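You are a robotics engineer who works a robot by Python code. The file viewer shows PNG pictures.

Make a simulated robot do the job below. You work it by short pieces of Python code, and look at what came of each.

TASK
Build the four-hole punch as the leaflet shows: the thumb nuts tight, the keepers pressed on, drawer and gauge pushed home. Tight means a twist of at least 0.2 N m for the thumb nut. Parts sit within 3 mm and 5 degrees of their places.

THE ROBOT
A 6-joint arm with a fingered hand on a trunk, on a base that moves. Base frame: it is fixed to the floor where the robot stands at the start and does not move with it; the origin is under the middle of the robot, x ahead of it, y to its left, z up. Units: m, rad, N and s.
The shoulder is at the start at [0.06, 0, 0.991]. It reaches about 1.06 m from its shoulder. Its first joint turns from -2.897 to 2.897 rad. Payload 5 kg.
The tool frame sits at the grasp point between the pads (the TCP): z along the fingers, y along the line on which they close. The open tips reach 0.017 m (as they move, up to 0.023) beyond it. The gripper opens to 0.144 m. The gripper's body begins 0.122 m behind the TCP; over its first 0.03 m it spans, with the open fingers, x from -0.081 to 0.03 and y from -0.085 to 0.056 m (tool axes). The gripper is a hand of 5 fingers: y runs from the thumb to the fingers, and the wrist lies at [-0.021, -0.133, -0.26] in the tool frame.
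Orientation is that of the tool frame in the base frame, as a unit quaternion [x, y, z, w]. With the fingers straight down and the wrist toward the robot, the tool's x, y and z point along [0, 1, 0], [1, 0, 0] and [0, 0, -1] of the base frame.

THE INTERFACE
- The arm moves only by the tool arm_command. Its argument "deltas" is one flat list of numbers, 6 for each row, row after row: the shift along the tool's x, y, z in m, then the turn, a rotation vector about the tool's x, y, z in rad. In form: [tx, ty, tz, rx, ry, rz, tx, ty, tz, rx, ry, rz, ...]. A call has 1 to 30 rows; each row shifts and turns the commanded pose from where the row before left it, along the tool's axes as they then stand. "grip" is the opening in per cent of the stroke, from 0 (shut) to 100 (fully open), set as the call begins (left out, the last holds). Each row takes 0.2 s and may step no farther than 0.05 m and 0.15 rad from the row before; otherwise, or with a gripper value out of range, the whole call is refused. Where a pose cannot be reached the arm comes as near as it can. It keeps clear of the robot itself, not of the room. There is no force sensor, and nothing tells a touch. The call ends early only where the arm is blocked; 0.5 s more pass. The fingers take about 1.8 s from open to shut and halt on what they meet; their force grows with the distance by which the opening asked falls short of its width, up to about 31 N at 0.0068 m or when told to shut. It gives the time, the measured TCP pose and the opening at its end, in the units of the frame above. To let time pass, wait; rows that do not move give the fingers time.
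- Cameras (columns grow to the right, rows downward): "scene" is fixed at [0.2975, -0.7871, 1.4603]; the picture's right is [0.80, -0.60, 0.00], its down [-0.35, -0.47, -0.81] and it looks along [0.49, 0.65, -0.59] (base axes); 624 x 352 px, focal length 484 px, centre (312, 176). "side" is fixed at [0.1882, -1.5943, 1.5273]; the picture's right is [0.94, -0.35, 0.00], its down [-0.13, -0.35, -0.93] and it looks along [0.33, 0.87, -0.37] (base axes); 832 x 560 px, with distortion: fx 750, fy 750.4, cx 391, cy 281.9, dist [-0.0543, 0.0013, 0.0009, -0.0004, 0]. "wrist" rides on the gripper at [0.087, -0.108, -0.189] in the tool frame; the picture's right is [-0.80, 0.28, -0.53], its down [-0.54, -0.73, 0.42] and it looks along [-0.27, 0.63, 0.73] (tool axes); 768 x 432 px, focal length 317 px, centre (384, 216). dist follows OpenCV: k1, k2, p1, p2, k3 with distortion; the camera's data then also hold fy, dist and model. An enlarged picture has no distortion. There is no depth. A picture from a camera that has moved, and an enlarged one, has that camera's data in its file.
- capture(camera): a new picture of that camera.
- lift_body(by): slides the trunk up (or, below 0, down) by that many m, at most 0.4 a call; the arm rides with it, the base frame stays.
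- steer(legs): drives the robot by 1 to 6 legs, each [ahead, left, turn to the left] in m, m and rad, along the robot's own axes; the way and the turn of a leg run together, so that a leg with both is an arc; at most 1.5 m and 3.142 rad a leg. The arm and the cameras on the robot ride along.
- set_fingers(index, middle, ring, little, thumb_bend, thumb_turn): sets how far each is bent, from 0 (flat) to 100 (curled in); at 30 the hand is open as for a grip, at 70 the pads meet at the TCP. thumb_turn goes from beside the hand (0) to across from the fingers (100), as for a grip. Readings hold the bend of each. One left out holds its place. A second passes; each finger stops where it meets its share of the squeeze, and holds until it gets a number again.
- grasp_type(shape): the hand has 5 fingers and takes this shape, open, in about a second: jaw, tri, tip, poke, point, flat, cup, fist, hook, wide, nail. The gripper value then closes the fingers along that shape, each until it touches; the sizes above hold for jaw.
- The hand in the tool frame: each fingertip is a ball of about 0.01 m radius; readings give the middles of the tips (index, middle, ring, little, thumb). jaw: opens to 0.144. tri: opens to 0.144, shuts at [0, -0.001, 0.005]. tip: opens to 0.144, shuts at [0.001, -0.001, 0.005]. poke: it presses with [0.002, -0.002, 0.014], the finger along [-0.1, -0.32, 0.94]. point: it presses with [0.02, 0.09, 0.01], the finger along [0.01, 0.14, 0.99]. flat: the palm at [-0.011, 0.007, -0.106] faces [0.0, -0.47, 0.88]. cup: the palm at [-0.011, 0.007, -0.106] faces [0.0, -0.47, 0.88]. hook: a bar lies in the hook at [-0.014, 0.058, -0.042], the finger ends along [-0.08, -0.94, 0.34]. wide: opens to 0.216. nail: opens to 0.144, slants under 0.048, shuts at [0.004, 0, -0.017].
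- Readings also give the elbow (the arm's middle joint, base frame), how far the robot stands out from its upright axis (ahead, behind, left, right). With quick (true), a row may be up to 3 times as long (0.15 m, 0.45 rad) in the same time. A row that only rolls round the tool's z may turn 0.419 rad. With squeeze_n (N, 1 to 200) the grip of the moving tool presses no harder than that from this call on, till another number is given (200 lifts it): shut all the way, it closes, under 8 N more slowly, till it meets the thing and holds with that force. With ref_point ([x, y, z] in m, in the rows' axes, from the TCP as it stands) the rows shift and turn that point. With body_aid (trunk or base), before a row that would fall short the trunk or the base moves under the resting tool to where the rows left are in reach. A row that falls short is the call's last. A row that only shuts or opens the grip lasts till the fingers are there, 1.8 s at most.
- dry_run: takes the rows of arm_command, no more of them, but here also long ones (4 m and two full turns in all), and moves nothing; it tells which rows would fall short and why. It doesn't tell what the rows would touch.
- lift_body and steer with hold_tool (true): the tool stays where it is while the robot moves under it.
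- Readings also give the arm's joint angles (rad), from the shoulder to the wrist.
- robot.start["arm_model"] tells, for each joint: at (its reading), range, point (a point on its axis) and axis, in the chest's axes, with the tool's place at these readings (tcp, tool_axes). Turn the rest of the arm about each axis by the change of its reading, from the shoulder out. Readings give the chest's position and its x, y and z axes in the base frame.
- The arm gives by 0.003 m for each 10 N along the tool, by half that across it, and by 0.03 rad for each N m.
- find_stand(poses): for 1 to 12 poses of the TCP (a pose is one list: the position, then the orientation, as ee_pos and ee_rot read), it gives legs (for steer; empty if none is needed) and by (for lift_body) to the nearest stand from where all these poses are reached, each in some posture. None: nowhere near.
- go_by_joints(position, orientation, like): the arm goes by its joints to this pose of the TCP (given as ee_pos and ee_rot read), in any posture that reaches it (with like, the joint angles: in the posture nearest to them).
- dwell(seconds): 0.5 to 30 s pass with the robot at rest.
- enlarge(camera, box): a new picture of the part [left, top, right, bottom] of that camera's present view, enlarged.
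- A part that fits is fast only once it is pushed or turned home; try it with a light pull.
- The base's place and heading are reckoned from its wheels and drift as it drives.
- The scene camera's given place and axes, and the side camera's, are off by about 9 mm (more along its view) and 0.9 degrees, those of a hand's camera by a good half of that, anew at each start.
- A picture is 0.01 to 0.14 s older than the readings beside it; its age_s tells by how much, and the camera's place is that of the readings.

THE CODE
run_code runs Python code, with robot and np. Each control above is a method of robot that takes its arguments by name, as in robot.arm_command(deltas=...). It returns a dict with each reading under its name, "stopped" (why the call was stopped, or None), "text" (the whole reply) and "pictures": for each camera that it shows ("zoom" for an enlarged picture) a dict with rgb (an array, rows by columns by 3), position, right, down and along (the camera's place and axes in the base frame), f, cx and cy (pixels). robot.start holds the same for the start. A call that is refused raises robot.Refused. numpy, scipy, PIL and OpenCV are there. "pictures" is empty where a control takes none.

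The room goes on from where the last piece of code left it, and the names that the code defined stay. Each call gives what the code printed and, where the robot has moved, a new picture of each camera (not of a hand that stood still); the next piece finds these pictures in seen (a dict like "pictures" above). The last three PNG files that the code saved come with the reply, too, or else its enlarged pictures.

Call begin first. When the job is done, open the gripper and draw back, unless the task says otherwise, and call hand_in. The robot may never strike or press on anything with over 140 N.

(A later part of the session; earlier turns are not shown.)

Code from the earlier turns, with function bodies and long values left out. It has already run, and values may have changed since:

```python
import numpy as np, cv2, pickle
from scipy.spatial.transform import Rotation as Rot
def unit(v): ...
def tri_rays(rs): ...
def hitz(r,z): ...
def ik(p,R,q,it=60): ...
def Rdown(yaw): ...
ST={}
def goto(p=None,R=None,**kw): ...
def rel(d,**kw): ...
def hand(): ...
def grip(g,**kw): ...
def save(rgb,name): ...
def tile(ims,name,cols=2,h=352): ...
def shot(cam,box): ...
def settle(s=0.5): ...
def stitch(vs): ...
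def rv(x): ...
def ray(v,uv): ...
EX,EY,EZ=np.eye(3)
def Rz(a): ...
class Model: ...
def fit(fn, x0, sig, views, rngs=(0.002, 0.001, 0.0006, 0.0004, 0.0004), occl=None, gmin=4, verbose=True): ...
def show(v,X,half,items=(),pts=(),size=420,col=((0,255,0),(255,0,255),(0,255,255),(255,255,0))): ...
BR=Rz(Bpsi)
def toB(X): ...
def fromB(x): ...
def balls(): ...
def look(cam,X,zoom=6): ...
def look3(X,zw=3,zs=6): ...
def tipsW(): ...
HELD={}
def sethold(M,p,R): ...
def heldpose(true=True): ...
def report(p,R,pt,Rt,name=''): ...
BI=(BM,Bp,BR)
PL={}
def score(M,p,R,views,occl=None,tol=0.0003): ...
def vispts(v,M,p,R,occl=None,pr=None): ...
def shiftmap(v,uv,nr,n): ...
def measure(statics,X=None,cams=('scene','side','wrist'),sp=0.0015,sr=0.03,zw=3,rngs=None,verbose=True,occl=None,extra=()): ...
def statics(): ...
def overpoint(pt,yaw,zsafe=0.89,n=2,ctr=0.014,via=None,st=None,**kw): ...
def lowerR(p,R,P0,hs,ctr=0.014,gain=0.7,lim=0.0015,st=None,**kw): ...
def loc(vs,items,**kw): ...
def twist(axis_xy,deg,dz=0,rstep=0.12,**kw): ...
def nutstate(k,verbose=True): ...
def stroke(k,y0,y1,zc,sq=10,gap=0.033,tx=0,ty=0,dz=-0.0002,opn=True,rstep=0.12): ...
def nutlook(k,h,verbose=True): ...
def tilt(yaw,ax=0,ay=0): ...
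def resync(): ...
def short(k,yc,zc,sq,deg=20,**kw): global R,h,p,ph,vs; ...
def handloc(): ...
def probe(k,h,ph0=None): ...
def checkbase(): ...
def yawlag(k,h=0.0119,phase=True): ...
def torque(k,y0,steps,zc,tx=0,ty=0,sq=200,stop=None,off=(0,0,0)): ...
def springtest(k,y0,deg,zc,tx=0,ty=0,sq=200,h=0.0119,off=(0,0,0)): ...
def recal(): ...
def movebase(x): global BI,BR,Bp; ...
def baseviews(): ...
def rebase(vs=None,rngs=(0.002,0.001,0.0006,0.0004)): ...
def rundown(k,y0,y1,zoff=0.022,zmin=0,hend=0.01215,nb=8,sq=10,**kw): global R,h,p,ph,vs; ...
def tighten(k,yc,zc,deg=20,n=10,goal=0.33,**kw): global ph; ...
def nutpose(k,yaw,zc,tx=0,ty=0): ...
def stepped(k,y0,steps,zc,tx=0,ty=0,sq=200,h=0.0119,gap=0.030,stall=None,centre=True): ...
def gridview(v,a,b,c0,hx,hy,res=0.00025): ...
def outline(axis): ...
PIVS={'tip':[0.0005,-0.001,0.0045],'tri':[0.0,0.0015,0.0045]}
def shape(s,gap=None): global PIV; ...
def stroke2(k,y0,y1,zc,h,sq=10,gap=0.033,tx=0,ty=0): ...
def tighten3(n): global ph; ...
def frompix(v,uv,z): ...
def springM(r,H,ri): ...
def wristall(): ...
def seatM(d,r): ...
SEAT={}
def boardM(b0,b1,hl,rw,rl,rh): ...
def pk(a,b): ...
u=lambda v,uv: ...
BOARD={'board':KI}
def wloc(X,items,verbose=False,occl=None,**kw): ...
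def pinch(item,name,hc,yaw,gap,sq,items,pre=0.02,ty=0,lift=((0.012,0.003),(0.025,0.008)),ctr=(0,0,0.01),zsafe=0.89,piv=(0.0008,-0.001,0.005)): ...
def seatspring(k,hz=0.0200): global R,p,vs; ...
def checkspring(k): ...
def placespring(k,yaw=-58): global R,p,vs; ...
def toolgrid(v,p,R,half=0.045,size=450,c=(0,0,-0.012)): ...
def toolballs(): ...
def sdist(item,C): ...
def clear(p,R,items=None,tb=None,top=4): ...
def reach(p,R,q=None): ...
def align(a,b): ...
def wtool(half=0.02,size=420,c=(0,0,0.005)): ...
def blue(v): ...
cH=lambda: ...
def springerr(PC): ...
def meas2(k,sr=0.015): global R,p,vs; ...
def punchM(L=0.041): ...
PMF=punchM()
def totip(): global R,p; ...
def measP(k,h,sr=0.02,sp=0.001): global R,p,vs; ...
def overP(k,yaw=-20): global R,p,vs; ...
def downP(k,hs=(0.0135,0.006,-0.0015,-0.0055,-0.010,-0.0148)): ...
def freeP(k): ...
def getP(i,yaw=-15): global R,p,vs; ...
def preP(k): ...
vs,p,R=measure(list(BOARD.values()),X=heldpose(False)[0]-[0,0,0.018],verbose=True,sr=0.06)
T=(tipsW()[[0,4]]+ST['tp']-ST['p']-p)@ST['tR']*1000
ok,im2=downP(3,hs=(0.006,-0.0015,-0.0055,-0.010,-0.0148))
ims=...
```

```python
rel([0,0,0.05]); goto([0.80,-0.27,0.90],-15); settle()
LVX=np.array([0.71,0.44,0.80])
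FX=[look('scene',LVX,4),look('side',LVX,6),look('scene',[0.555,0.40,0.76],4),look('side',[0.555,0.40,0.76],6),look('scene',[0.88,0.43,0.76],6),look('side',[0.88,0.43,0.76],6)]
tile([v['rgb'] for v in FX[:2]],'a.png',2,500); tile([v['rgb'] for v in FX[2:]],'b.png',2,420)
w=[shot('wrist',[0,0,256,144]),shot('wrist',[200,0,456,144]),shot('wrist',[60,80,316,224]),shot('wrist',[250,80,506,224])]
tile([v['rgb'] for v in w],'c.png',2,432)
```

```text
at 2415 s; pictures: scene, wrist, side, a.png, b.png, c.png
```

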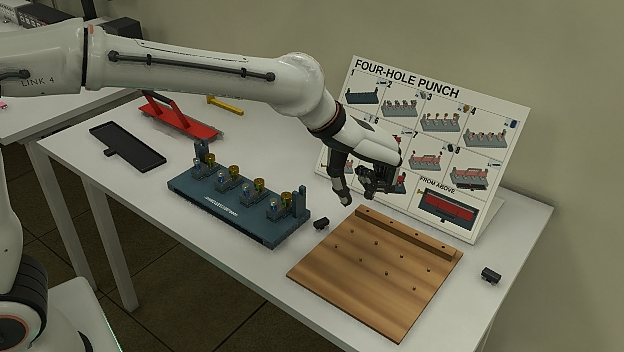

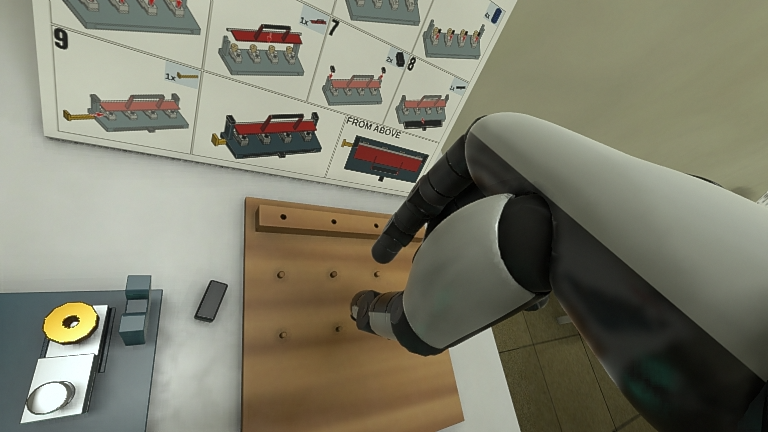

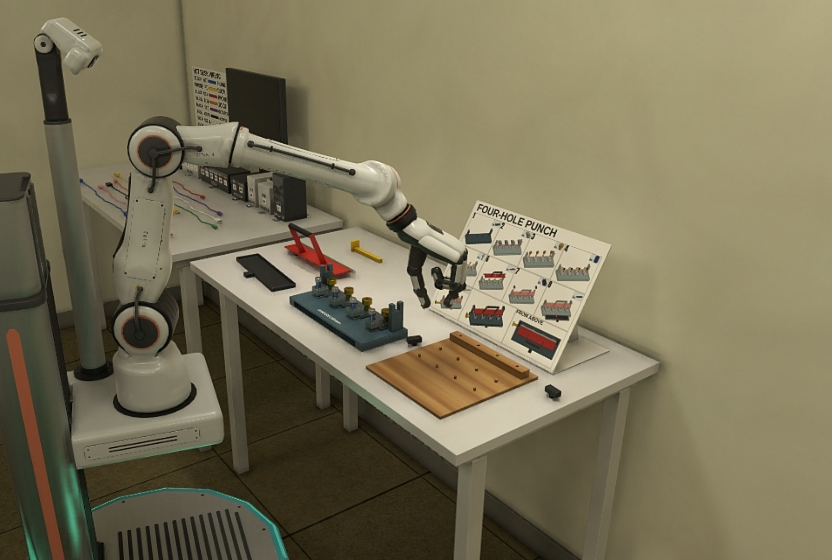

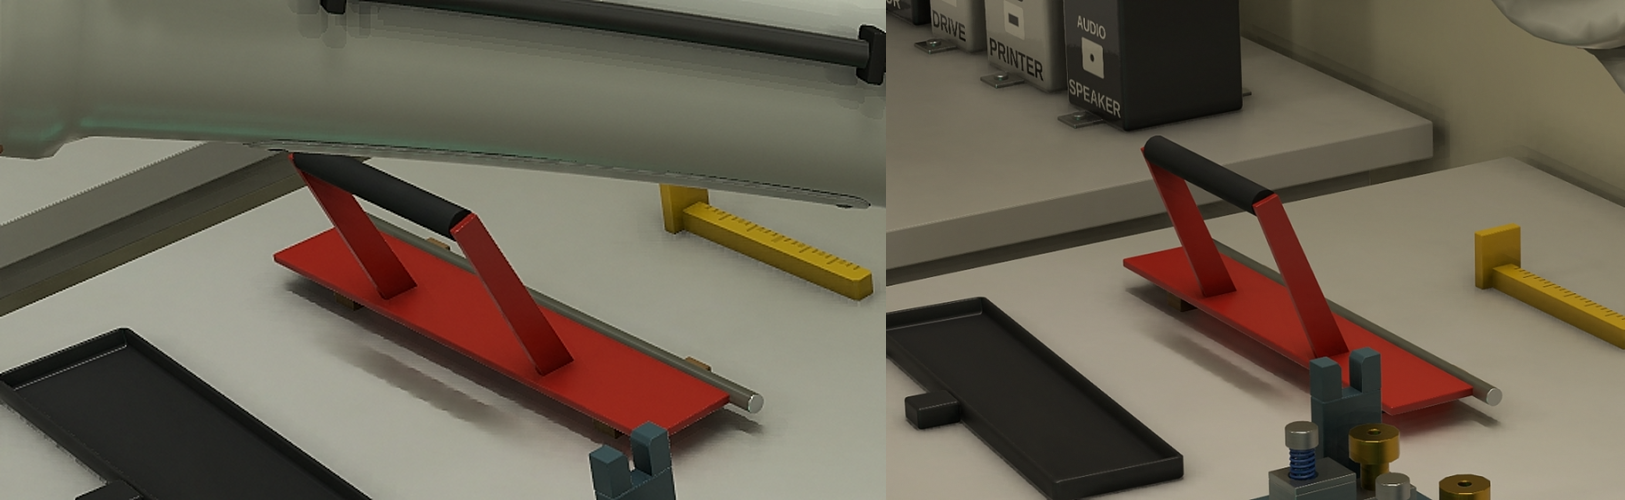

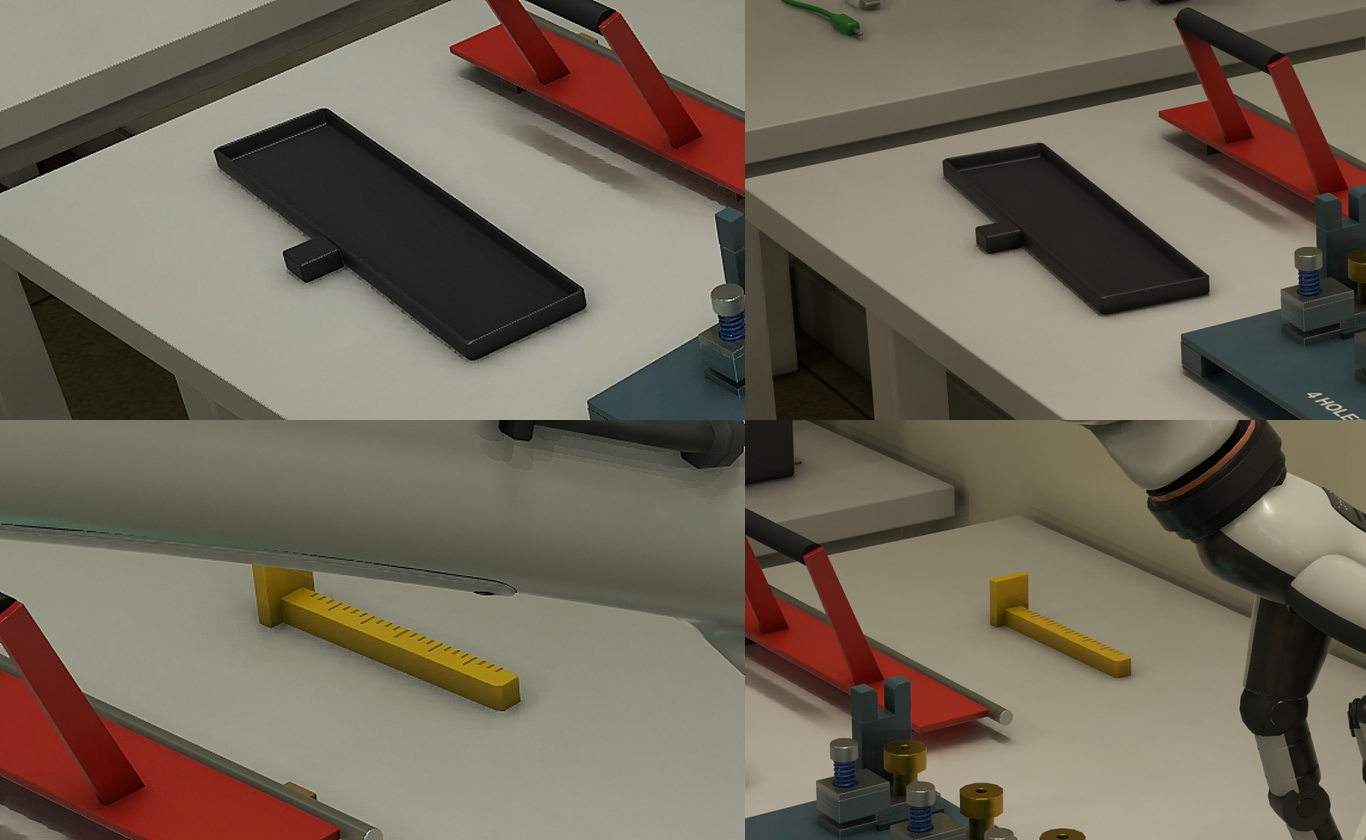

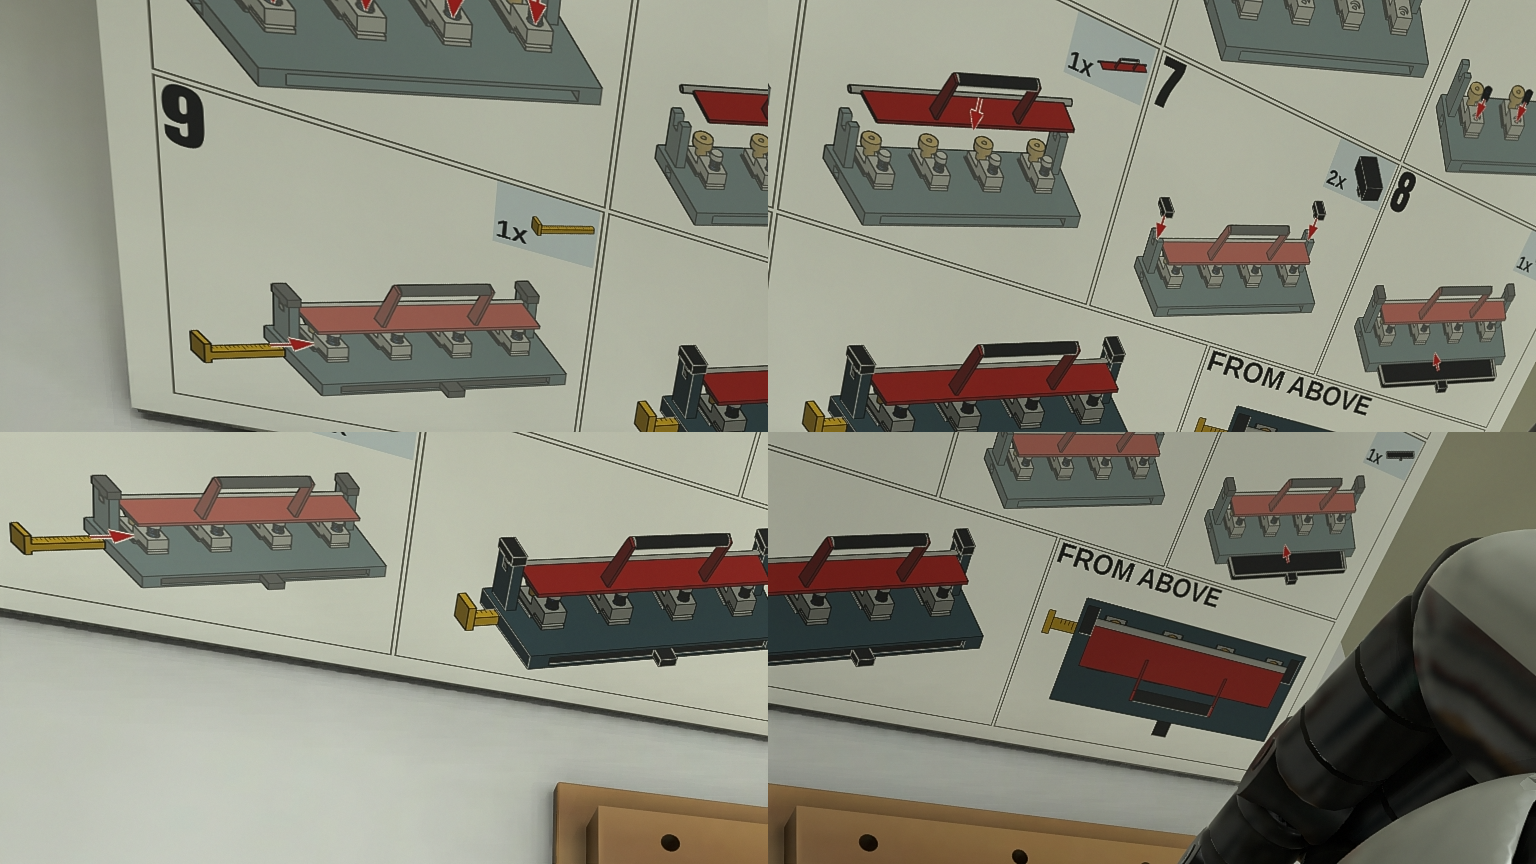

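```python
goto([0.74,-0.15,0.90],-15); settle()
FX=[look('scene',LVX,4),look('side',LVX,6),look('scene',[0.555,0.40,0.76],4),look('side',[0.555,0.40,0.76],6),look('scene',[0.88,0.43,0.76],6),look('side',[0.88,0.43,0.76],6)]
def wmosaic():
    vs=[shot('wrist',[x,y,x+256,y+144]) for y in (0,144,288) for x in (0,256)]
    v=stitch(vs); v['balls']=balls(); return v
for P,y in [((0.72,0.22,0.94),-5),((0.70,0.36,0.95),10),((0.66,0.46,0.95),20),((0.85,0.30,0.92),0),((0.58,0.30,0.92),0)]:
    q,e,s=reach(P,Rdown(np.radians(y))); print(P,q.round(2),round(e,4))
LW=[]
for P,y in [((0.72,0.20,0.94),-10),((0.70,0.34,0.95),-10),((0.68,0.44,0.95),0)]:
    goto(P,y); settle(); v=wmosaic(); LW.append(v)
loc([LW[0]],statics())
tile([v['rgb'] for v in LW],'a.png',3,520)
```

```text
(0.72, 0.22, 0.94) [-0.76  0.19  0.    1.55 -0.89  1.2   0.73] 0.0
(0.7, 0.36, 0.95) [-0.91  0.4   0.    1.24 -0.82  1.23  0.55] 0.0
(0.66, 0.46, 0.95) [-1.02  0.57  0.    1.   -0.79  1.28  0.42] 0.0
(0.85, 0.3, 0.92) [-0.7   0.66  0.    0.92 -0.81  1.28  0.46] 0.0
(0.58, 0.3, 0.92) [-1.07  0.11  0.    1.7  -0.99  1.28  0.95] 0.0
 loc d [ 0.55 -0.89  0.49] [-0.04  0.06  0.01] 437/705
at 2423 s; pictures: scene, wrist, side, a.png
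```

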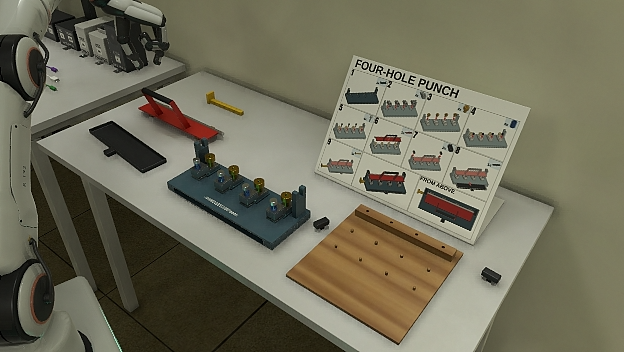

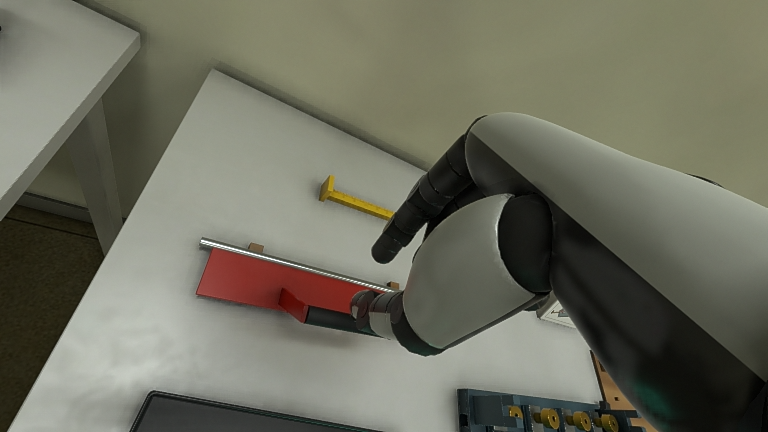

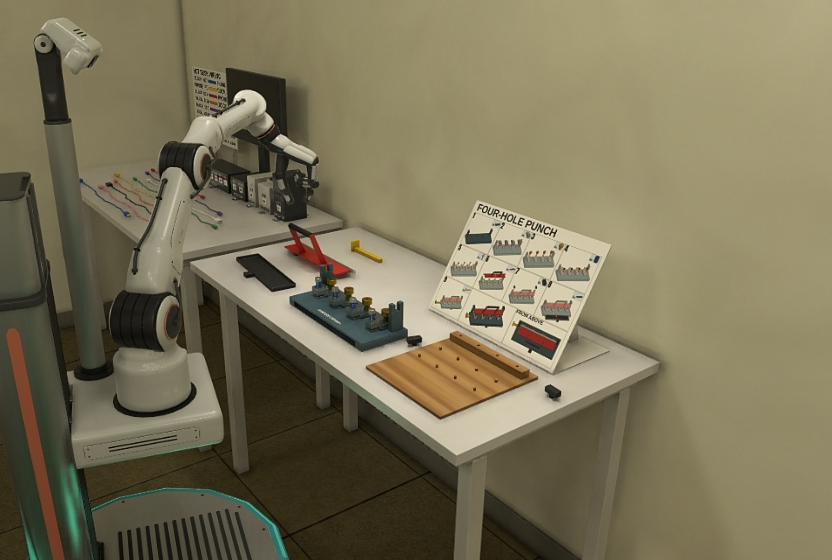

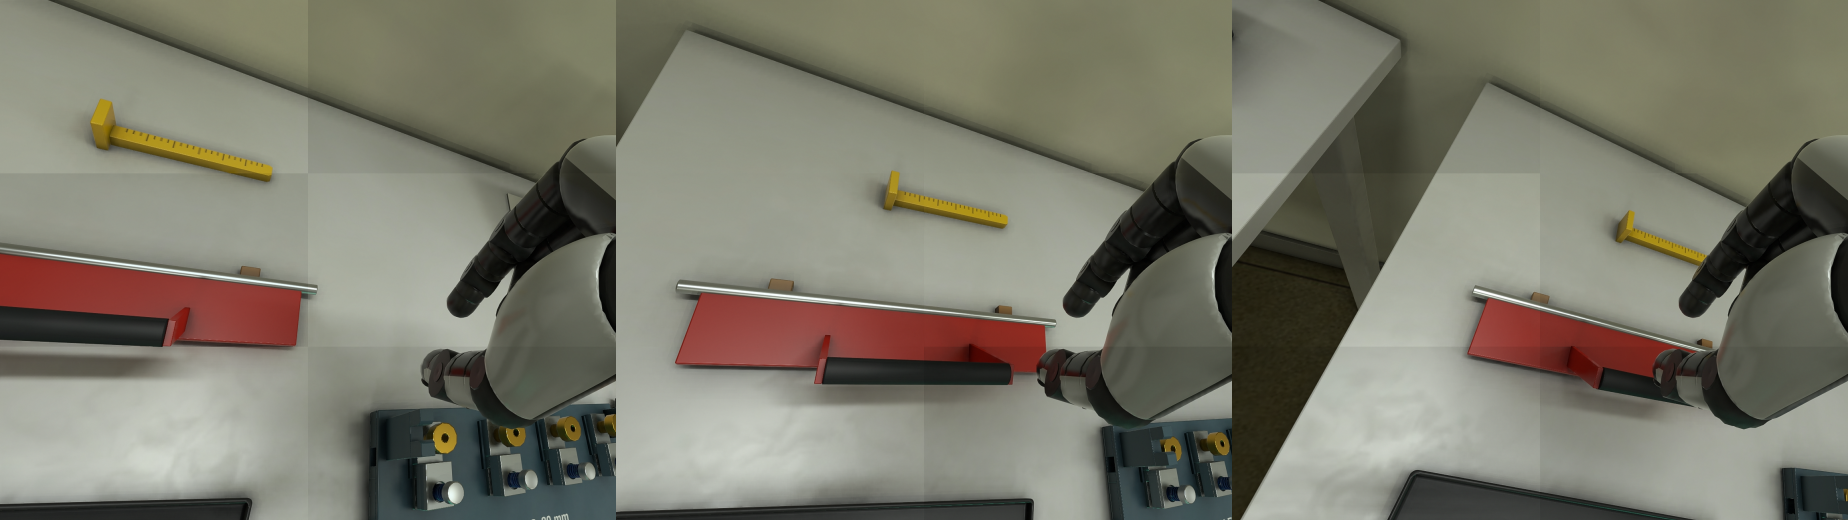

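```python
FX=[look('scene',LVX,5),look('side',LVX,6),look('scene',[0.555,0.40,0.76],5),look('side',[0.555,0.40,0.76],6),look('scene',[0.88,0.43,0.76],6),look('side',[0.88,0.43,0.76],6)]
print([v['rgb'].shape for v in FX],LW[1]['rgb'].shape)
save(FX[0]['rgb'],'a.png'); save(FX[1]['rgb'],'b.png'); save(LW[1]['rgb'],'c.png')
```

```text
[(352, 624, 3), (563, 832, 3), (352, 624, 3), (563, 832, 3), (352, 624, 3), (563, 832, 3)] (1296, 1536, 3)
at 2423 s; pictures: a.png, b.png, c.png
```

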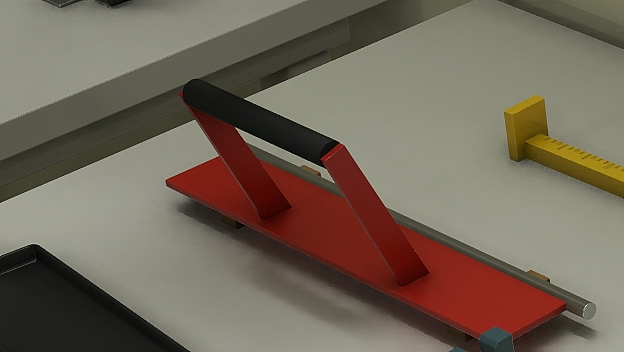

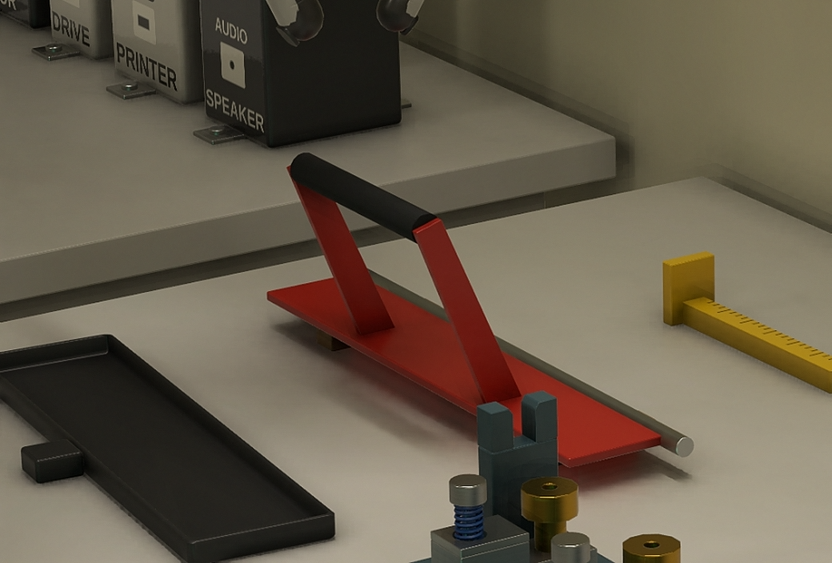

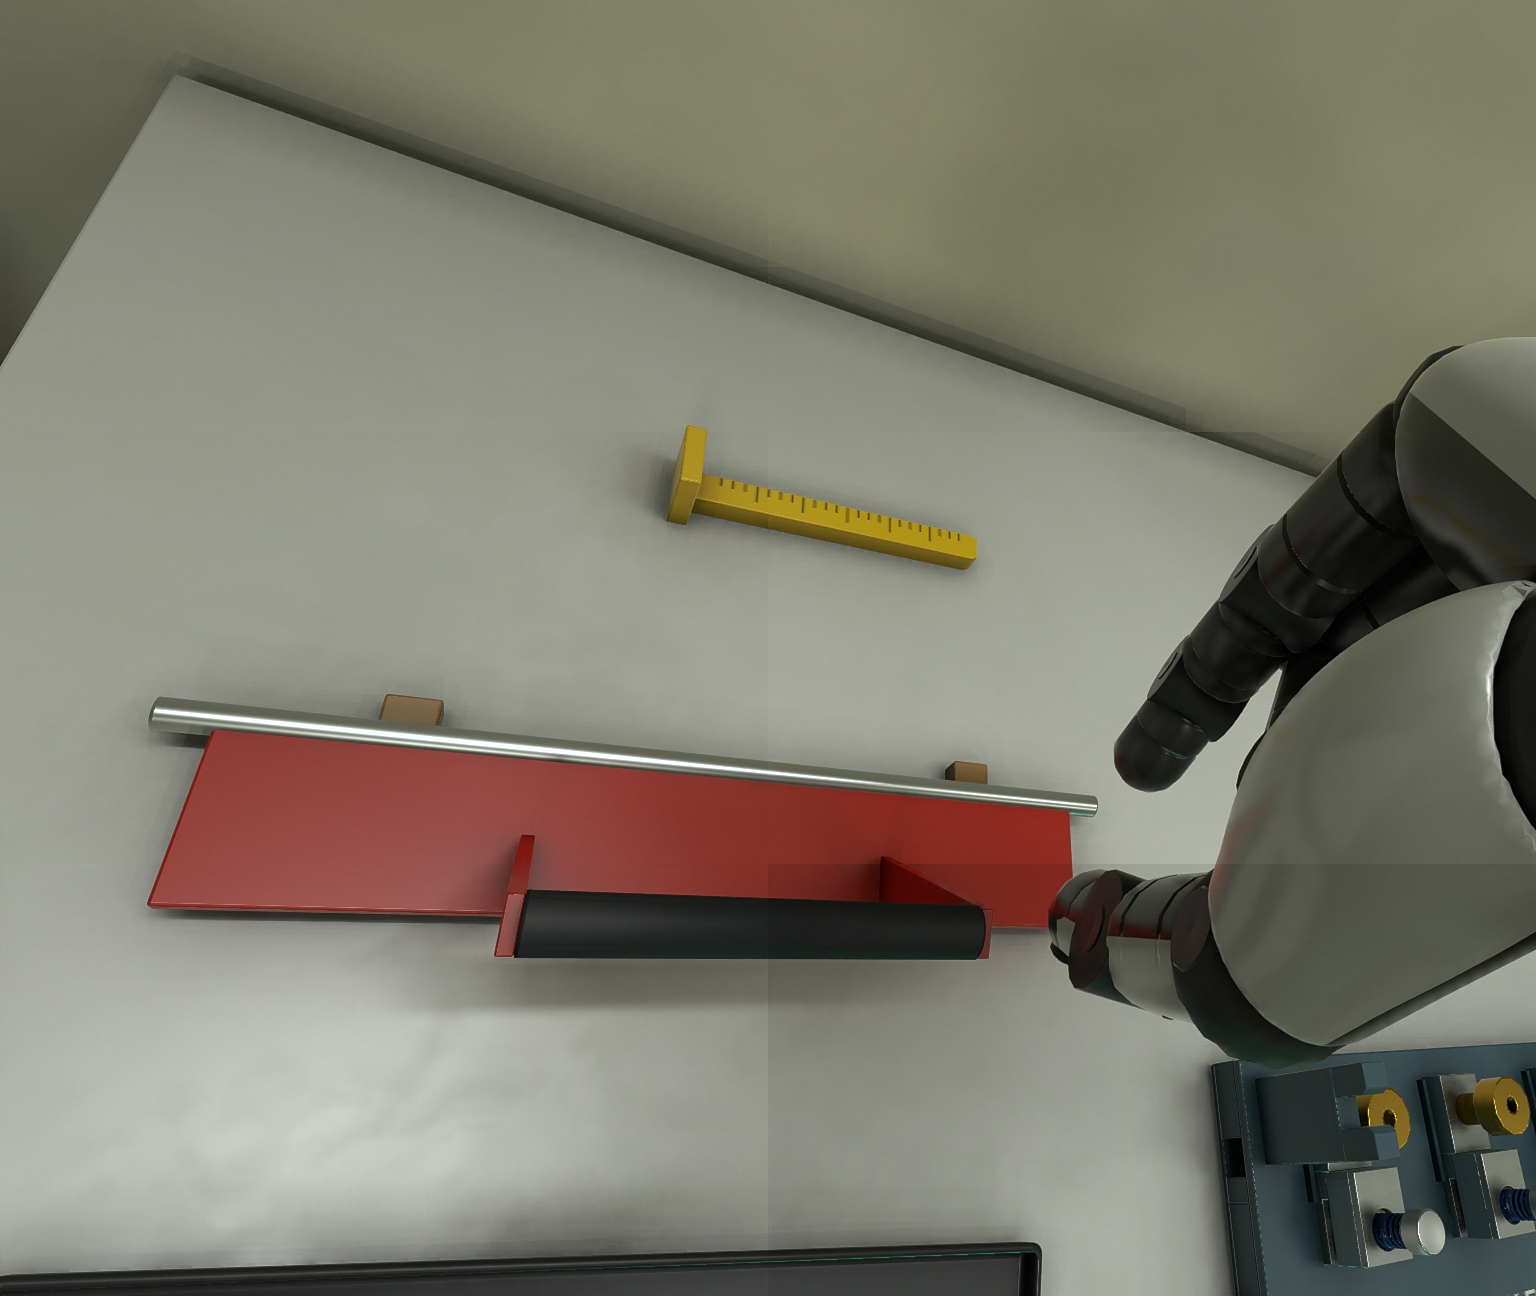

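```python
loc([LW[1]],statics())
A,B_,C=FX[0],FX[1],LW[1]
pts={'axleR':[(A,(589,311)),(B_,(685,447)),(C,(1096,806))],
'plateFL':[(A,(166,181)),(B_,(268,293)),(C,(149,904))],
'plateBR':[(A,(567,303)),(B_,(661,436)),(C,(1069,812))],
'strutRtopB':[(A,(341,144)),(B_,(441,219)),(C,(992,910))],
'strutRtopF':[(A,(325,162)),(B_,(417,235)),(C,(988,958))],
'strutRbotB':[(A,(429,273)),(B_,(521,396))],
'strutLbotB':[(A,(292,207)),(B_,(394,327)),(C,(534,836))],
'strutLtopF':[(A,(179,94)),(B_,(288,168)),(C,(495,956))],
'gTL':[(A,(505,111)),(B_,(664,261)),(C,(680,480))],
'gTB':[(A,(544,99)),(B_,(714,255)),(C,(707,429))]}
TP={}
for n,o in pts.items():
    X,e=tri_rays([ray(v,u) for v,u in o]); TP[n]=X; print(n,X,(toB(X)*1000).round(1),np.round(np.array(e)*1000,1))
X=hitz(ray(C,(153,714)),TP['axleR'][2]); TP['axleL']=X; print(X,np.linalg.norm(X-TP['axleR']))
d=TP['axleL']-TP['axleR']; ya=np.arctan2(d[1],d[0])-np.pi/2; Lp=(TP['axleL']+TP['axleR'])/2; LR=Rz(ya); print(np.degrees(ya),Lp)
for n in TP: print(n,((TP[n]-Lp)@LR*1000).round(1))
```

```text
loc d [ 1.23 -0.52  0.38] [-0.01 -0.01  0.05] 97/145
axleR [0.79   0.2679 0.7675] [181.5 226.3  -6.4] [0.5 0.5 0.8]
plateFL [0.6558 0.5454 0.7677] [126.  529.4  -6.3] [0.1 0.1 0.2]
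plateBR [0.7825 0.2809 0.7688] [177.7 240.8  -5.2] [0.4 0.3 0.1]
strutRtopB [0.6944 0.3427 0.8669] [109.2 323.8  92.9] [0.7 0.6 0.2]
strutRtopF [0.6821 0.3384 0.8618] [ 96.2 323.   87.8] [0.3 0.3 0.1]
strutRbotB [0.7349 0.3535 0.7693] [151.1 323.5  -4.7] [0.1 0.1]
strutLbotB [0.7028 0.4694 0.7693] [151.  443.7  -4.7] [0.3 0.3 0. ]
strutLtopF [0.649  0.4577 0.8621] [ 96.1 446.7  88.1] [0.2 0.3 0.4]
gTL [0.8497 0.4843 0.7826] [296.6 419.    8.6] [0.4 0.4 0.6]
gTB [0.8776 0.4853 0.7829] [323.7 412.5   8.9] [0.4 0.3 0.6]
[0.7045 0.5738 0.7675] 0.3176151393477544
15.621868475728391 [0.7473 0.4209 0.7675]
axleR [  -0.  -158.8    0. ]
plateFL [-54.5 144.5   0.2]
plateBR [  -3.7 -144.3    1.2]
strutRtopB [-71.9 -61.   99.4]
strutRtopF [-85.  -61.9  94.2]
strutRbotB [-30.  -61.5   1.8]
strutLbotB [-29.8  58.7   1.8]
strutLtopF [-84.7  61.9  94.5]
gTL [115.8  33.5  15.1]
gTB [142.9  27.   15.3]
axleL [ -0.  158.8   0. ]
at 2423 s; pictures: none, as the robot has not moved
```

```python
code='''
def leverM(ra,la,pf,pw,pt,pb,si,so,s0,hx,hz,rh,sw):
    M=Model().cyl((0,-la,0),(0,la,0),ra).box((pf,-pw,pb),(-0.003,pw,pt),skip=('X',))
    M.cyl((hx,-si,hz),(hx,si,hz),rh,caps=(0,0))
    a=np.array([s0,0,pt]); h=np.array([hx,0,hz]); u=unit(h-a); n=np.array([u[2],0,-u[0]])
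    for s in(-1,1):
        for y,ny in((s*si,-s),(s*so,s)):
            for k in(-1,1):
                A=a+np.array([k*sw/2/u[2],y,0]); B=h+k*sw/2*n+[0,y,0]; M.line(A,B,[k*n,ny*EY])
        M.line(h-sw/2*n+[0,s*so,0],h+sw/2*n+[0,s*so,0],[u,s*EY])
        M.oc.append((a+[0,s*(si+so)/2,0],h+[0,s*(si+so)/2,0],0.004))
    return M
'''
open('lib18.py','w').write(code); exec(code)
x0=np.array([0.005,0.1585,-0.0545,0.1445,0.0015,-0.002,0.0587,0.062,-0.0378,-0.0785,0.0968,0.0075,0.014]+[0]*6)
sig=np.r_[[0.0005,0.001,0.001,0.001,0.001,0.001,0.001,0.001,0.001,0.0015,0.0015,0.001,0.001],[0.002]*3,[0.003,0.01,0.01]]
fn=lambda x:(leverM(*x[:13]),Lp+x[13:16],LR@rv(x[16:]))
V=[FX[0],FX[1],LW[0],LW[1]]
x=fit(fn,x0,sig,V,rngs=(0.002,0.0015,0.001,0.0007,0.0005),occl=statics()); print((x*1000).round(1))
LX=x[:13]; LV=fn(x); LM=LV[0]
def showall(v,items,X,hw,hh,W=1400):
    im=show(v,X,hw,items,size=W); c=W//2; h=int(W*hh/hw/2); return im[c-h:c+h]
tile([showall(v,[LV],LV[1]+[-0.03,0,0.03],0.19,0.10) for v in (FX[0],LW[1])],'a.png',1,736)
```

```text
fit [('scene', '366/555', 0.14), ('side', '345/559', 0.14), ('wrist', '163/275', 0.09), ('wrist', '352/419', 0.08)]
[  5.  158.2 -55.8 144.6   2.   -2.2  58.2  62.  -38.5 -77.5  95.4   7.8  15.5   0.5   0.4  -1.   -0.4  -4.9  -0.4]
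at 2423 s; pictures: a.png
```

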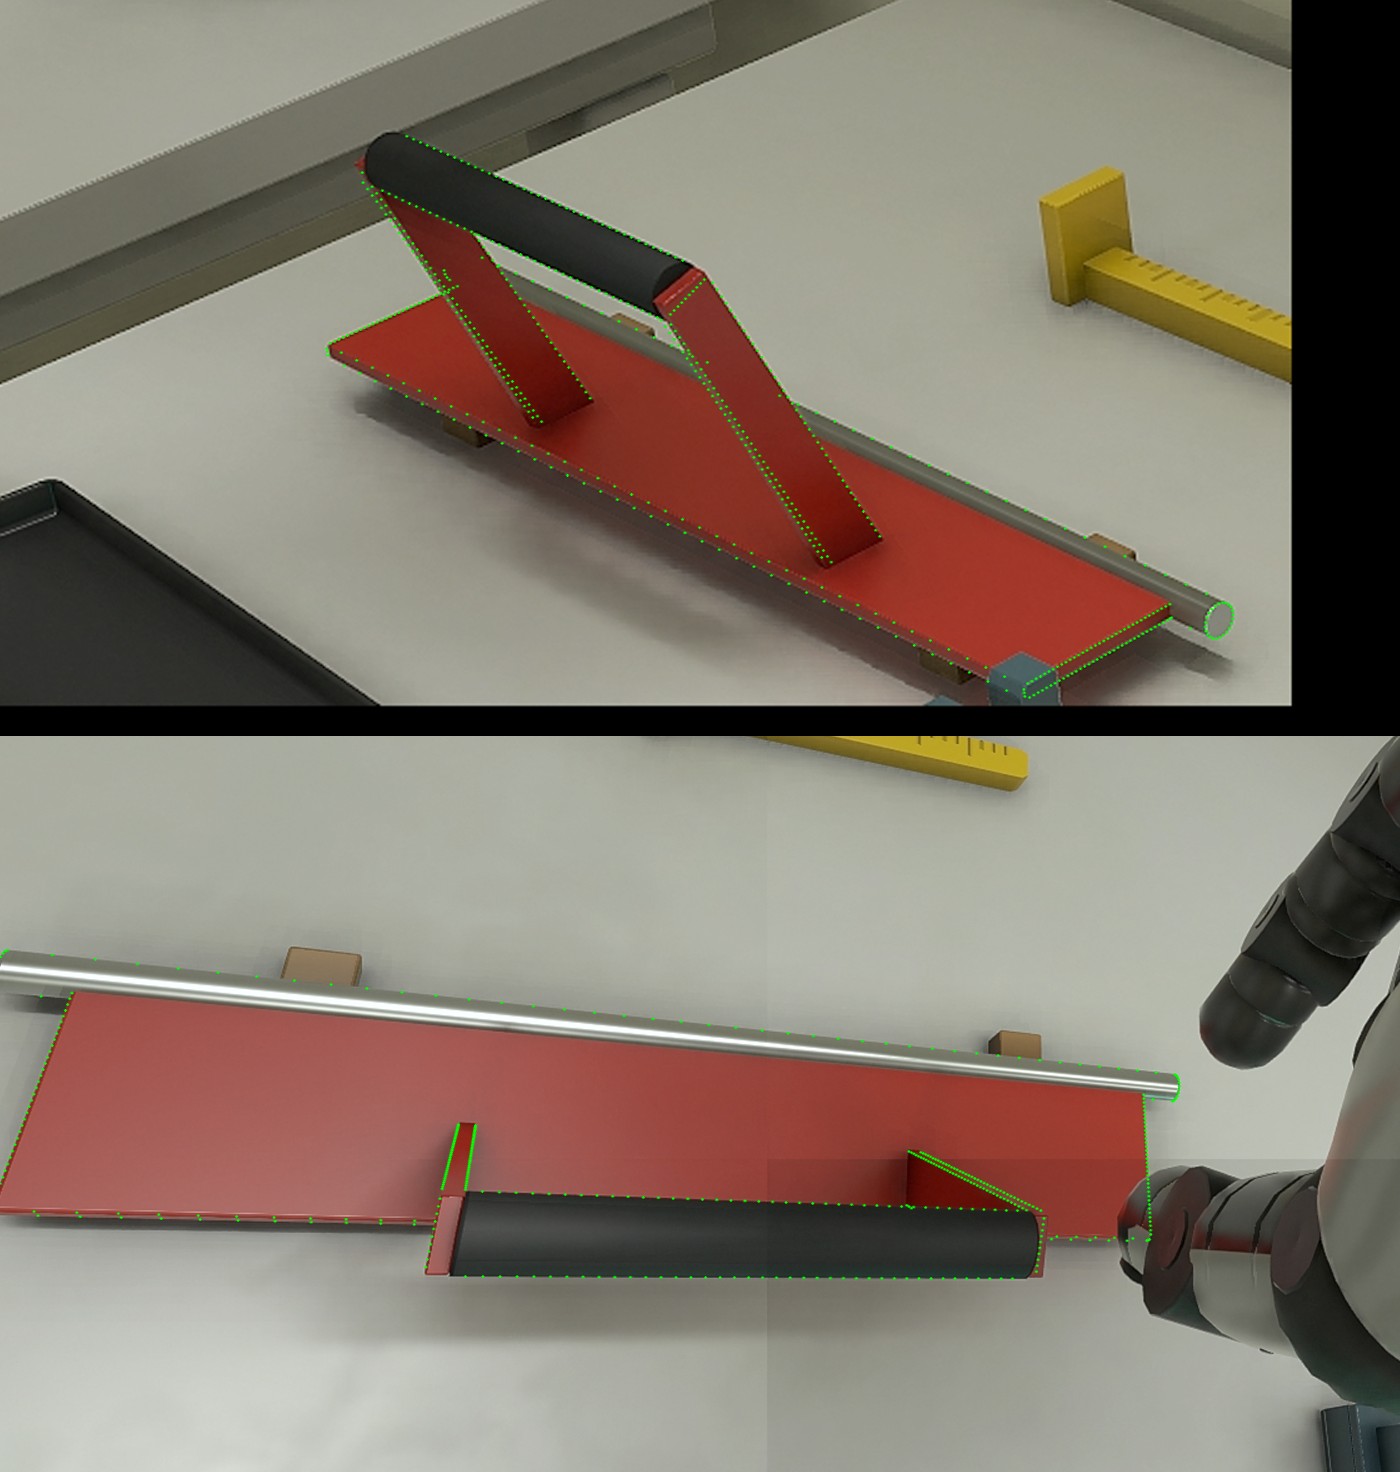

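```python
HC=np.array([LX[9],0,LX[10]])
LF=fromB((0.045,0,0.0542))
ch=np.array(ST['r']['chest position']); print(ch, ST['r'].get('stands out'),[k for k in ST['r']])
def pitch(a): return rv([0,np.radians(a),0])   # about the lever's y (left); + lifts the front
for dz in (0,0.1,0.2):
    print('trunk',dz)
    for nm,P0,R0_,h in (('pick',LV[1],LV[2],0),('pickup',LV[1],LV[2],0.085),('place',LF,BR,0),('above',LF,BR,0.03)):
        o=[]
        for a,ln in ((0,0),(0,-12),(28,0),(28,-12)):
            Rl=R0_@pitch(a); Rt=Rl@pitch(ln)@Rdown(0); G=P0+[0,0,h]+Rl@HC+[0,0,0.004]
            q,e,s=ik(G-ch-[0,0,dz],Rt,[-0.5,0.2,0,1.6,-0.9,1.0,1.0],it=200); o.append('q2 %.2f q4 %.2f q6 %.2f e%.3f'%(q[1],q[3],q[5],e))
        print(' ',nm,' | '.join(o))
```

```text
[ 0.1526 -0.1447  0.8888] [0.587, 0.319, 0.69, 0.319] ['stopped', 'text', 't', 'ee_pos', 'ee_rot', 'gripper_width', 'shape', 'bend', 'fingertips', 'joint angles', 'elbow', 'trunk travel left (down, up)', 'robot x, y, heading', 'stands out', 'chest position', 'chest axes', 'pictures']
trunk 0
  pick q2 0.44 q4 1.39 q6 1.00 e0.000 | q2 0.35 q4 1.60 q6 0.83 e0.000 | q2 1.18 q4 0.03 q6 2.18 e0.033 | q2 0.87 q4 0.57 q6 1.66 e0.000
  pickup q2 0.42 q4 1.21 q6 1.22 e0.000 | q2 0.31 q4 1.45 q6 0.99 e0.000 | q2 1.08 q4 0.03 q6 2.26 e0.063 | q2 1.06 q4 0.03 q6 2.11 e0.022
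  place q2 -0.37 q4 2.14 q6 0.84 e0.000 | q2 -0.51 q4 2.33 q6 0.54 e0.000 | q2 0.17 q4 1.46 q6 1.62 e0.000 | q2 -0.00 q4 1.68 q6 1.30 e0.000
  above q2 -0.37 q4 2.08 q6 0.93 e0.000 | q2 -0.52 q4 2.26 q6 0.63 e0.000 | q2 0.18 q4 1.38 q6 1.71 e0.000 | q2 -0.00 q4 1.60 q6 1.39 e0.000
trunk 0.1
  pick q2 0.52 q4 1.52 q6 0.79 e0.000 | q2 0.46 q4 1.70 q6 0.70 e0.000 | q2 1.26 q4 0.11 q6 1.99 e0.006 | q2 0.83 q4 0.89 q6 1.32 e0.000
  pickup q2 0.45 q4 1.41 q6 0.97 e0.000 | q2 0.37 q4 1.62 q6 0.81 e0.000 | q2 1.19 q4 0.03 q6 2.16 e0.028 | q2 0.85 q4 0.64 q6 1.59 e0.000
  place q2 -0.29 q4 2.33 q6 0.53 e0.000 | q2 -0.41 q4 2.51 q6 0.21 e0.000 | q2 0.20 q4 1.67 q6 1.31 e0.000 | q2 0.03 q4 1.88 q6 1.00 e0.000
  above q2 -0.32 q4 2.28 q6 0.62 e0.000 | q2 -0.45 q4 2.46 q6 0.32 e0.000 | q2 0.18 q4 1.62 q6 1.40 e0.000 | q2 0.01 q4 1.83 q6 1.09 e0.000
trunk 0.2
  pick q2 0.65 q4 1.58 q6 0.63 e0.000 | q2 0.62 q4 1.74 q6 0.64 e0.000 | q2 1.14 q4 0.56 q6 1.54 e0.000 | q2 0.89 q4 1.03 q6 1.08 e0.000
  pickup q2 0.54 q4 1.54 q6 0.77 e0.000 | q2 0.48 q4 1.71 q6 0.69 e0.000 | q2 1.23 q4 0.21 q6 1.90 e0.002 | q2 0.83 q4 0.92 q6 1.28 e0.000
  place q2 -0.12 q4 2.46 q6 0.18 e0.000 | q2 -0.19 q4 2.57 q6 0.17 e0.086 | q2 0.28 q4 1.81 q6 1.04 e0.000 | q2 0.14 q4 2.02 q6 0.72 e0.000
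  above q2 -0.18 q4 2.43 q6 0.29 e0.000 | q2 -0.27 q4 2.57 q6 -0.06 e0.028 | q2 0.25 q4 1.78 q6 1.12 e0.000 | q2 0.10 q4 1.99 q6 0.80 e0.000
at 2423 s; pictures: none, as the robot has not moved
```

```python
print(PIVS); shape('tri',0.036); hand()
Rt=LV[2]@pitch(10)@Rdown(0); piv=np.array([0.0,-0.0008,0.0048])
GC=LV[1]+LV[2]@HC-[0,0,0.0012]; G=GC-Rt@piv; print(G,reach(G,Rt),reach(G+[0,0,0.09],Rt))
goto(G+[0,0,0.05],Rt); goto(G+[0,0,0.025],step=0.008)
def wlocL(items,**kw):
    settle(); vs=[shot('wrist',[200,180,456,324]),shot('wrist',[0,180,256,324]),shot('wrist',[100,288,356,432])]
    for v in vs: v['balls']=balls()
    loc(vs,items,**kw); return vs
ex=wlocL([LV]); d=G-ST['tp']; print(d@BR*1000)
d[:2]*=0.7; rel(d+[0,0,0.002],step=0.005)
for k in range(3):
    ex=wlocL([LV]); d=G-ST['tp']; print('at',(-d@BR*1000).round(2),np.degrees(Rot.from_matrix(ST['tR']@Rt.T).as_rotvec())@BR)
    if np.abs(d).max()<0.0007 or k==2: break
    rel(d*0.8,step=0.002)
hand(); print((tipsW()+ST['tp']-ST['p']-LV[1]-LV[2]@HC)@LV[2]*1000)
vs=look3(GC,zw=3); vs[2]['d']=ex[0]['d']
tile([show(v,GC,0.08,[LV],size=500) for v in vs],'a.png',3,500)
```

```text
{'tip': [0.0005, -0.001, 0.0045], 'tri': [0.0, 0.0015, 0.0045]}
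w 0.0368 bend [60.0, 60.0, 95.0, 96.0, 60.0, 100.0] idx [0.0121, 0.0279, 0.0054] mid [-0.012, 0.028, 0.0057] th [0.0, -0.0288, 0.0042]
[0.6741 0.4007 0.865 ] (array([-0.9182,  0.5552,  0.    ,  1.1715, -0.6646,  1.232 ,  0.4163]), np.float64(4.671793546244687e-07), np.float64(0.08109926271220244)) (array([-0.9182,  0.5734,  0.    ,  0.9243, -0.7313,  1.5044,  0.243 ]), np.float64(4.181430934461771e-07), np.float64(0.0634793650372756))
 loc d [ 0.82  1.36 -0.51] [ 0.01  0.06 -0.04] 182/255
[  0.7672  -0.8399 -22.1545]
 loc d [ 2.01  1.24 -0.77] [-0.03  0.07 -0.06] 167/234
at [-0.75  0.59  1.75] [-0.0266  0.0672  0.0353]
 loc d [1.21 1.7  0.03] [0.02 0.06 0.02] 174/236
at [ 0.54 -0.1  -0.22] [0.0268 0.0065 0.0145]
w 0.037 bend [60.0, 60.0, 95.0, 96.0, 60.0, 100.0] idx [0.0121, 0.0279, 0.0054] mid [-0.012, 0.028, 0.0057] th [0.0, -0.0288, 0.0042]
[[ 28.725   11.9785  -6.9496]
 [ 28.7638 -12.1218  -7.2379]
 [  5.2838 -34.8234  81.9258]
 [  5.6936 -51.6134  91.9191]
 [-26.9349  -0.0911   3.961 ]]
at 2433 s; pictures: scene, wrist, side, a.png
```

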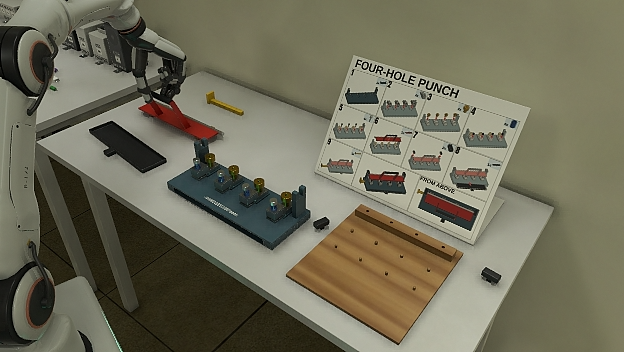

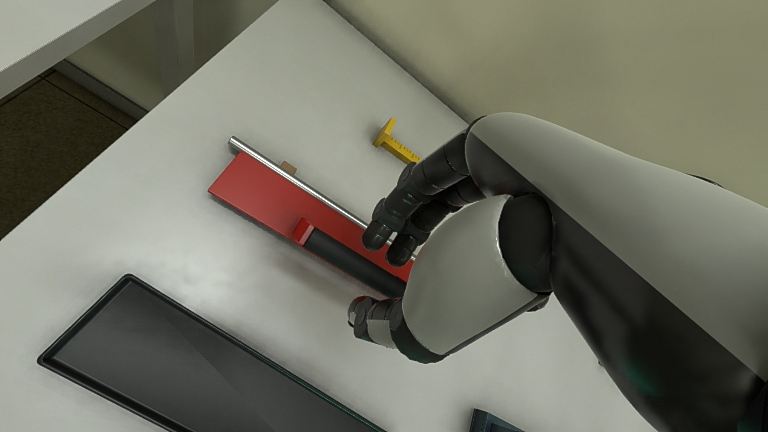

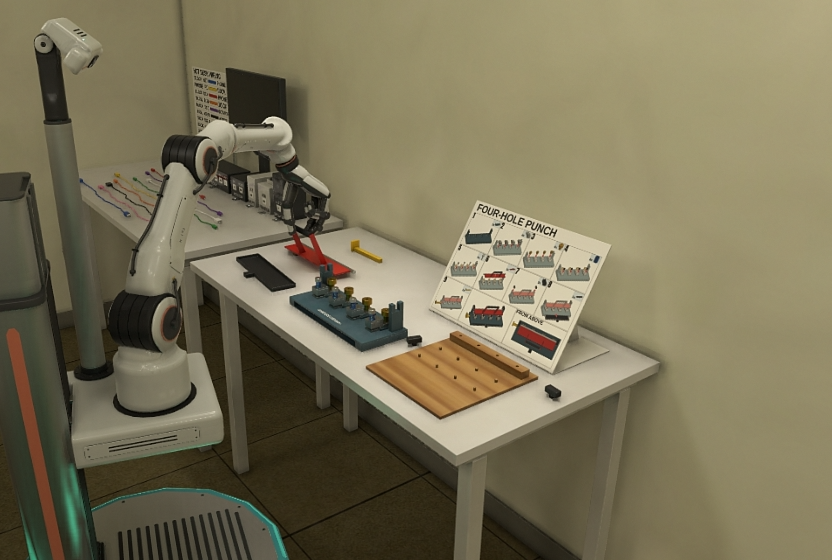

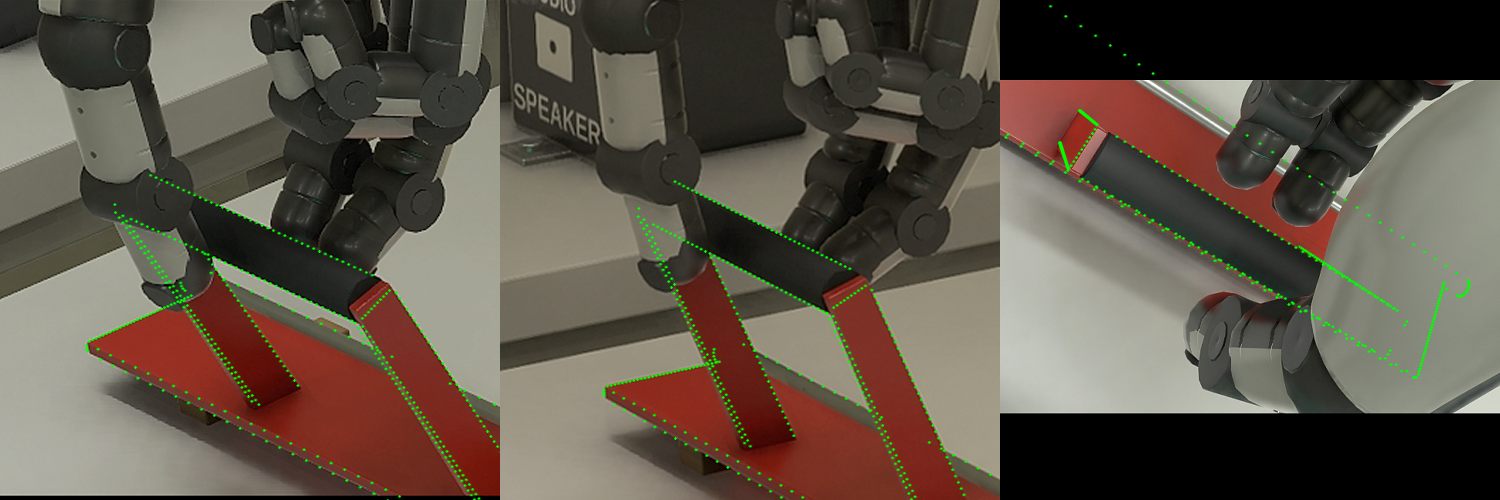

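```python
grip(0,squeeze_n=200); settle(); hand()
ex=wlocL([LV]); sethold(*LV)
def measL(st=(),sr=(0.02,0.08,0.02),rng=0.004,wl=False):
    global vs,p,R
    settle(); p,R=heldpose(False)
    vs=[look('scene',p+R@np.array([-0.03,y,0.03]),6) for y in (-0.09,0.09)]+[look('side',p+R@np.array([-0.03,0,0.03]),6)]
    w=[shot('wrist',[200,100,456,244]),shot('wrist',[100,170,356,314]),shot('wrist',[100,288,356,432])]
    for v in w: v['balls']=balls()
    if wl: loc(w,st,occl=[(LM,p,R)],verbose=True); p,R=heldpose()
    else: loc(w,[],verbose=False) if False else ST.update(tp=ST['p'].copy(),tR=ST['R'].copy())
    c=p+R@HC; best=None; use=vs+(w if wl else [])
    for a in ((0,) if sr[1]<0.03 else (0,2,4,7,10,15,20,25,30)):
        R1=R@pitch(a); p1=c-R1@HC; s=0
        for v in vs:
            Pw,uv,nr=vispts(v,LM,p1,R1,st)
            if len(uv)>5: s+=shiftmap(v,uv[::3],nr[::3],6).max()
        if best is None or s>best[0]: best=(s,p1,R1)
    p,R=best[1:]
    fn=lambda x:(LM,c+x[:3]-R@rv(x[3:])@HC,R@rv(x[3:]))
    x=fit(fn,np.zeros(6),np.r_[[0.0015]*3,sr],use,rngs=(0.003,0.002,0.001,0.0007,0.0005),occl=st,verbose=False); _,p,R=fn(x); ST['score']=score(LM,p,R,use,st); sethold(LM,p,R); vs=vs+w
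    return p,R
rel([0,0,0.006],step=0.0015); measL(); report(p,R,LV[1],LV[2]); print(ST['score'],(HELD['p']+HELD['R']@HC)*1000); hand()
tile([show(v,p+R@np.array([-0.03,0,0.04]),0.15,[(LM,p,R)],size=700) for v in vs[1:3]],'a.png',2,700)
```

```text
w 0.0115 bend [68.0, 68.0, 98.0, 100.0, 66.0, 100.0] idx [0.0126, 0.014, 0.0045] mid [-0.0119, 0.0141, 0.0049] th [0.0004, -0.0176, 0.0045]
 loc d [0.76 1.35 0.7 ] [0.05 0.06 0.02] 133/196
 off (back,left,up) mm [-3.72  0.66  1.17] deg [0.21 2.71 0.31]
(np.int64(890), np.int64(1433)) [0.8507 1.1067 4.0368]
w 0.0114 bend [68.0, 68.0, 100.0, 100.0, 66.0, 100.0] idx [0.0126, 0.014, 0.0045] mid [-0.0117, 0.0146, 0.0052] th [-0.0005, -0.0159, 0.0023]
at 2437 s; pictures: scene, wrist, side, a.png
```

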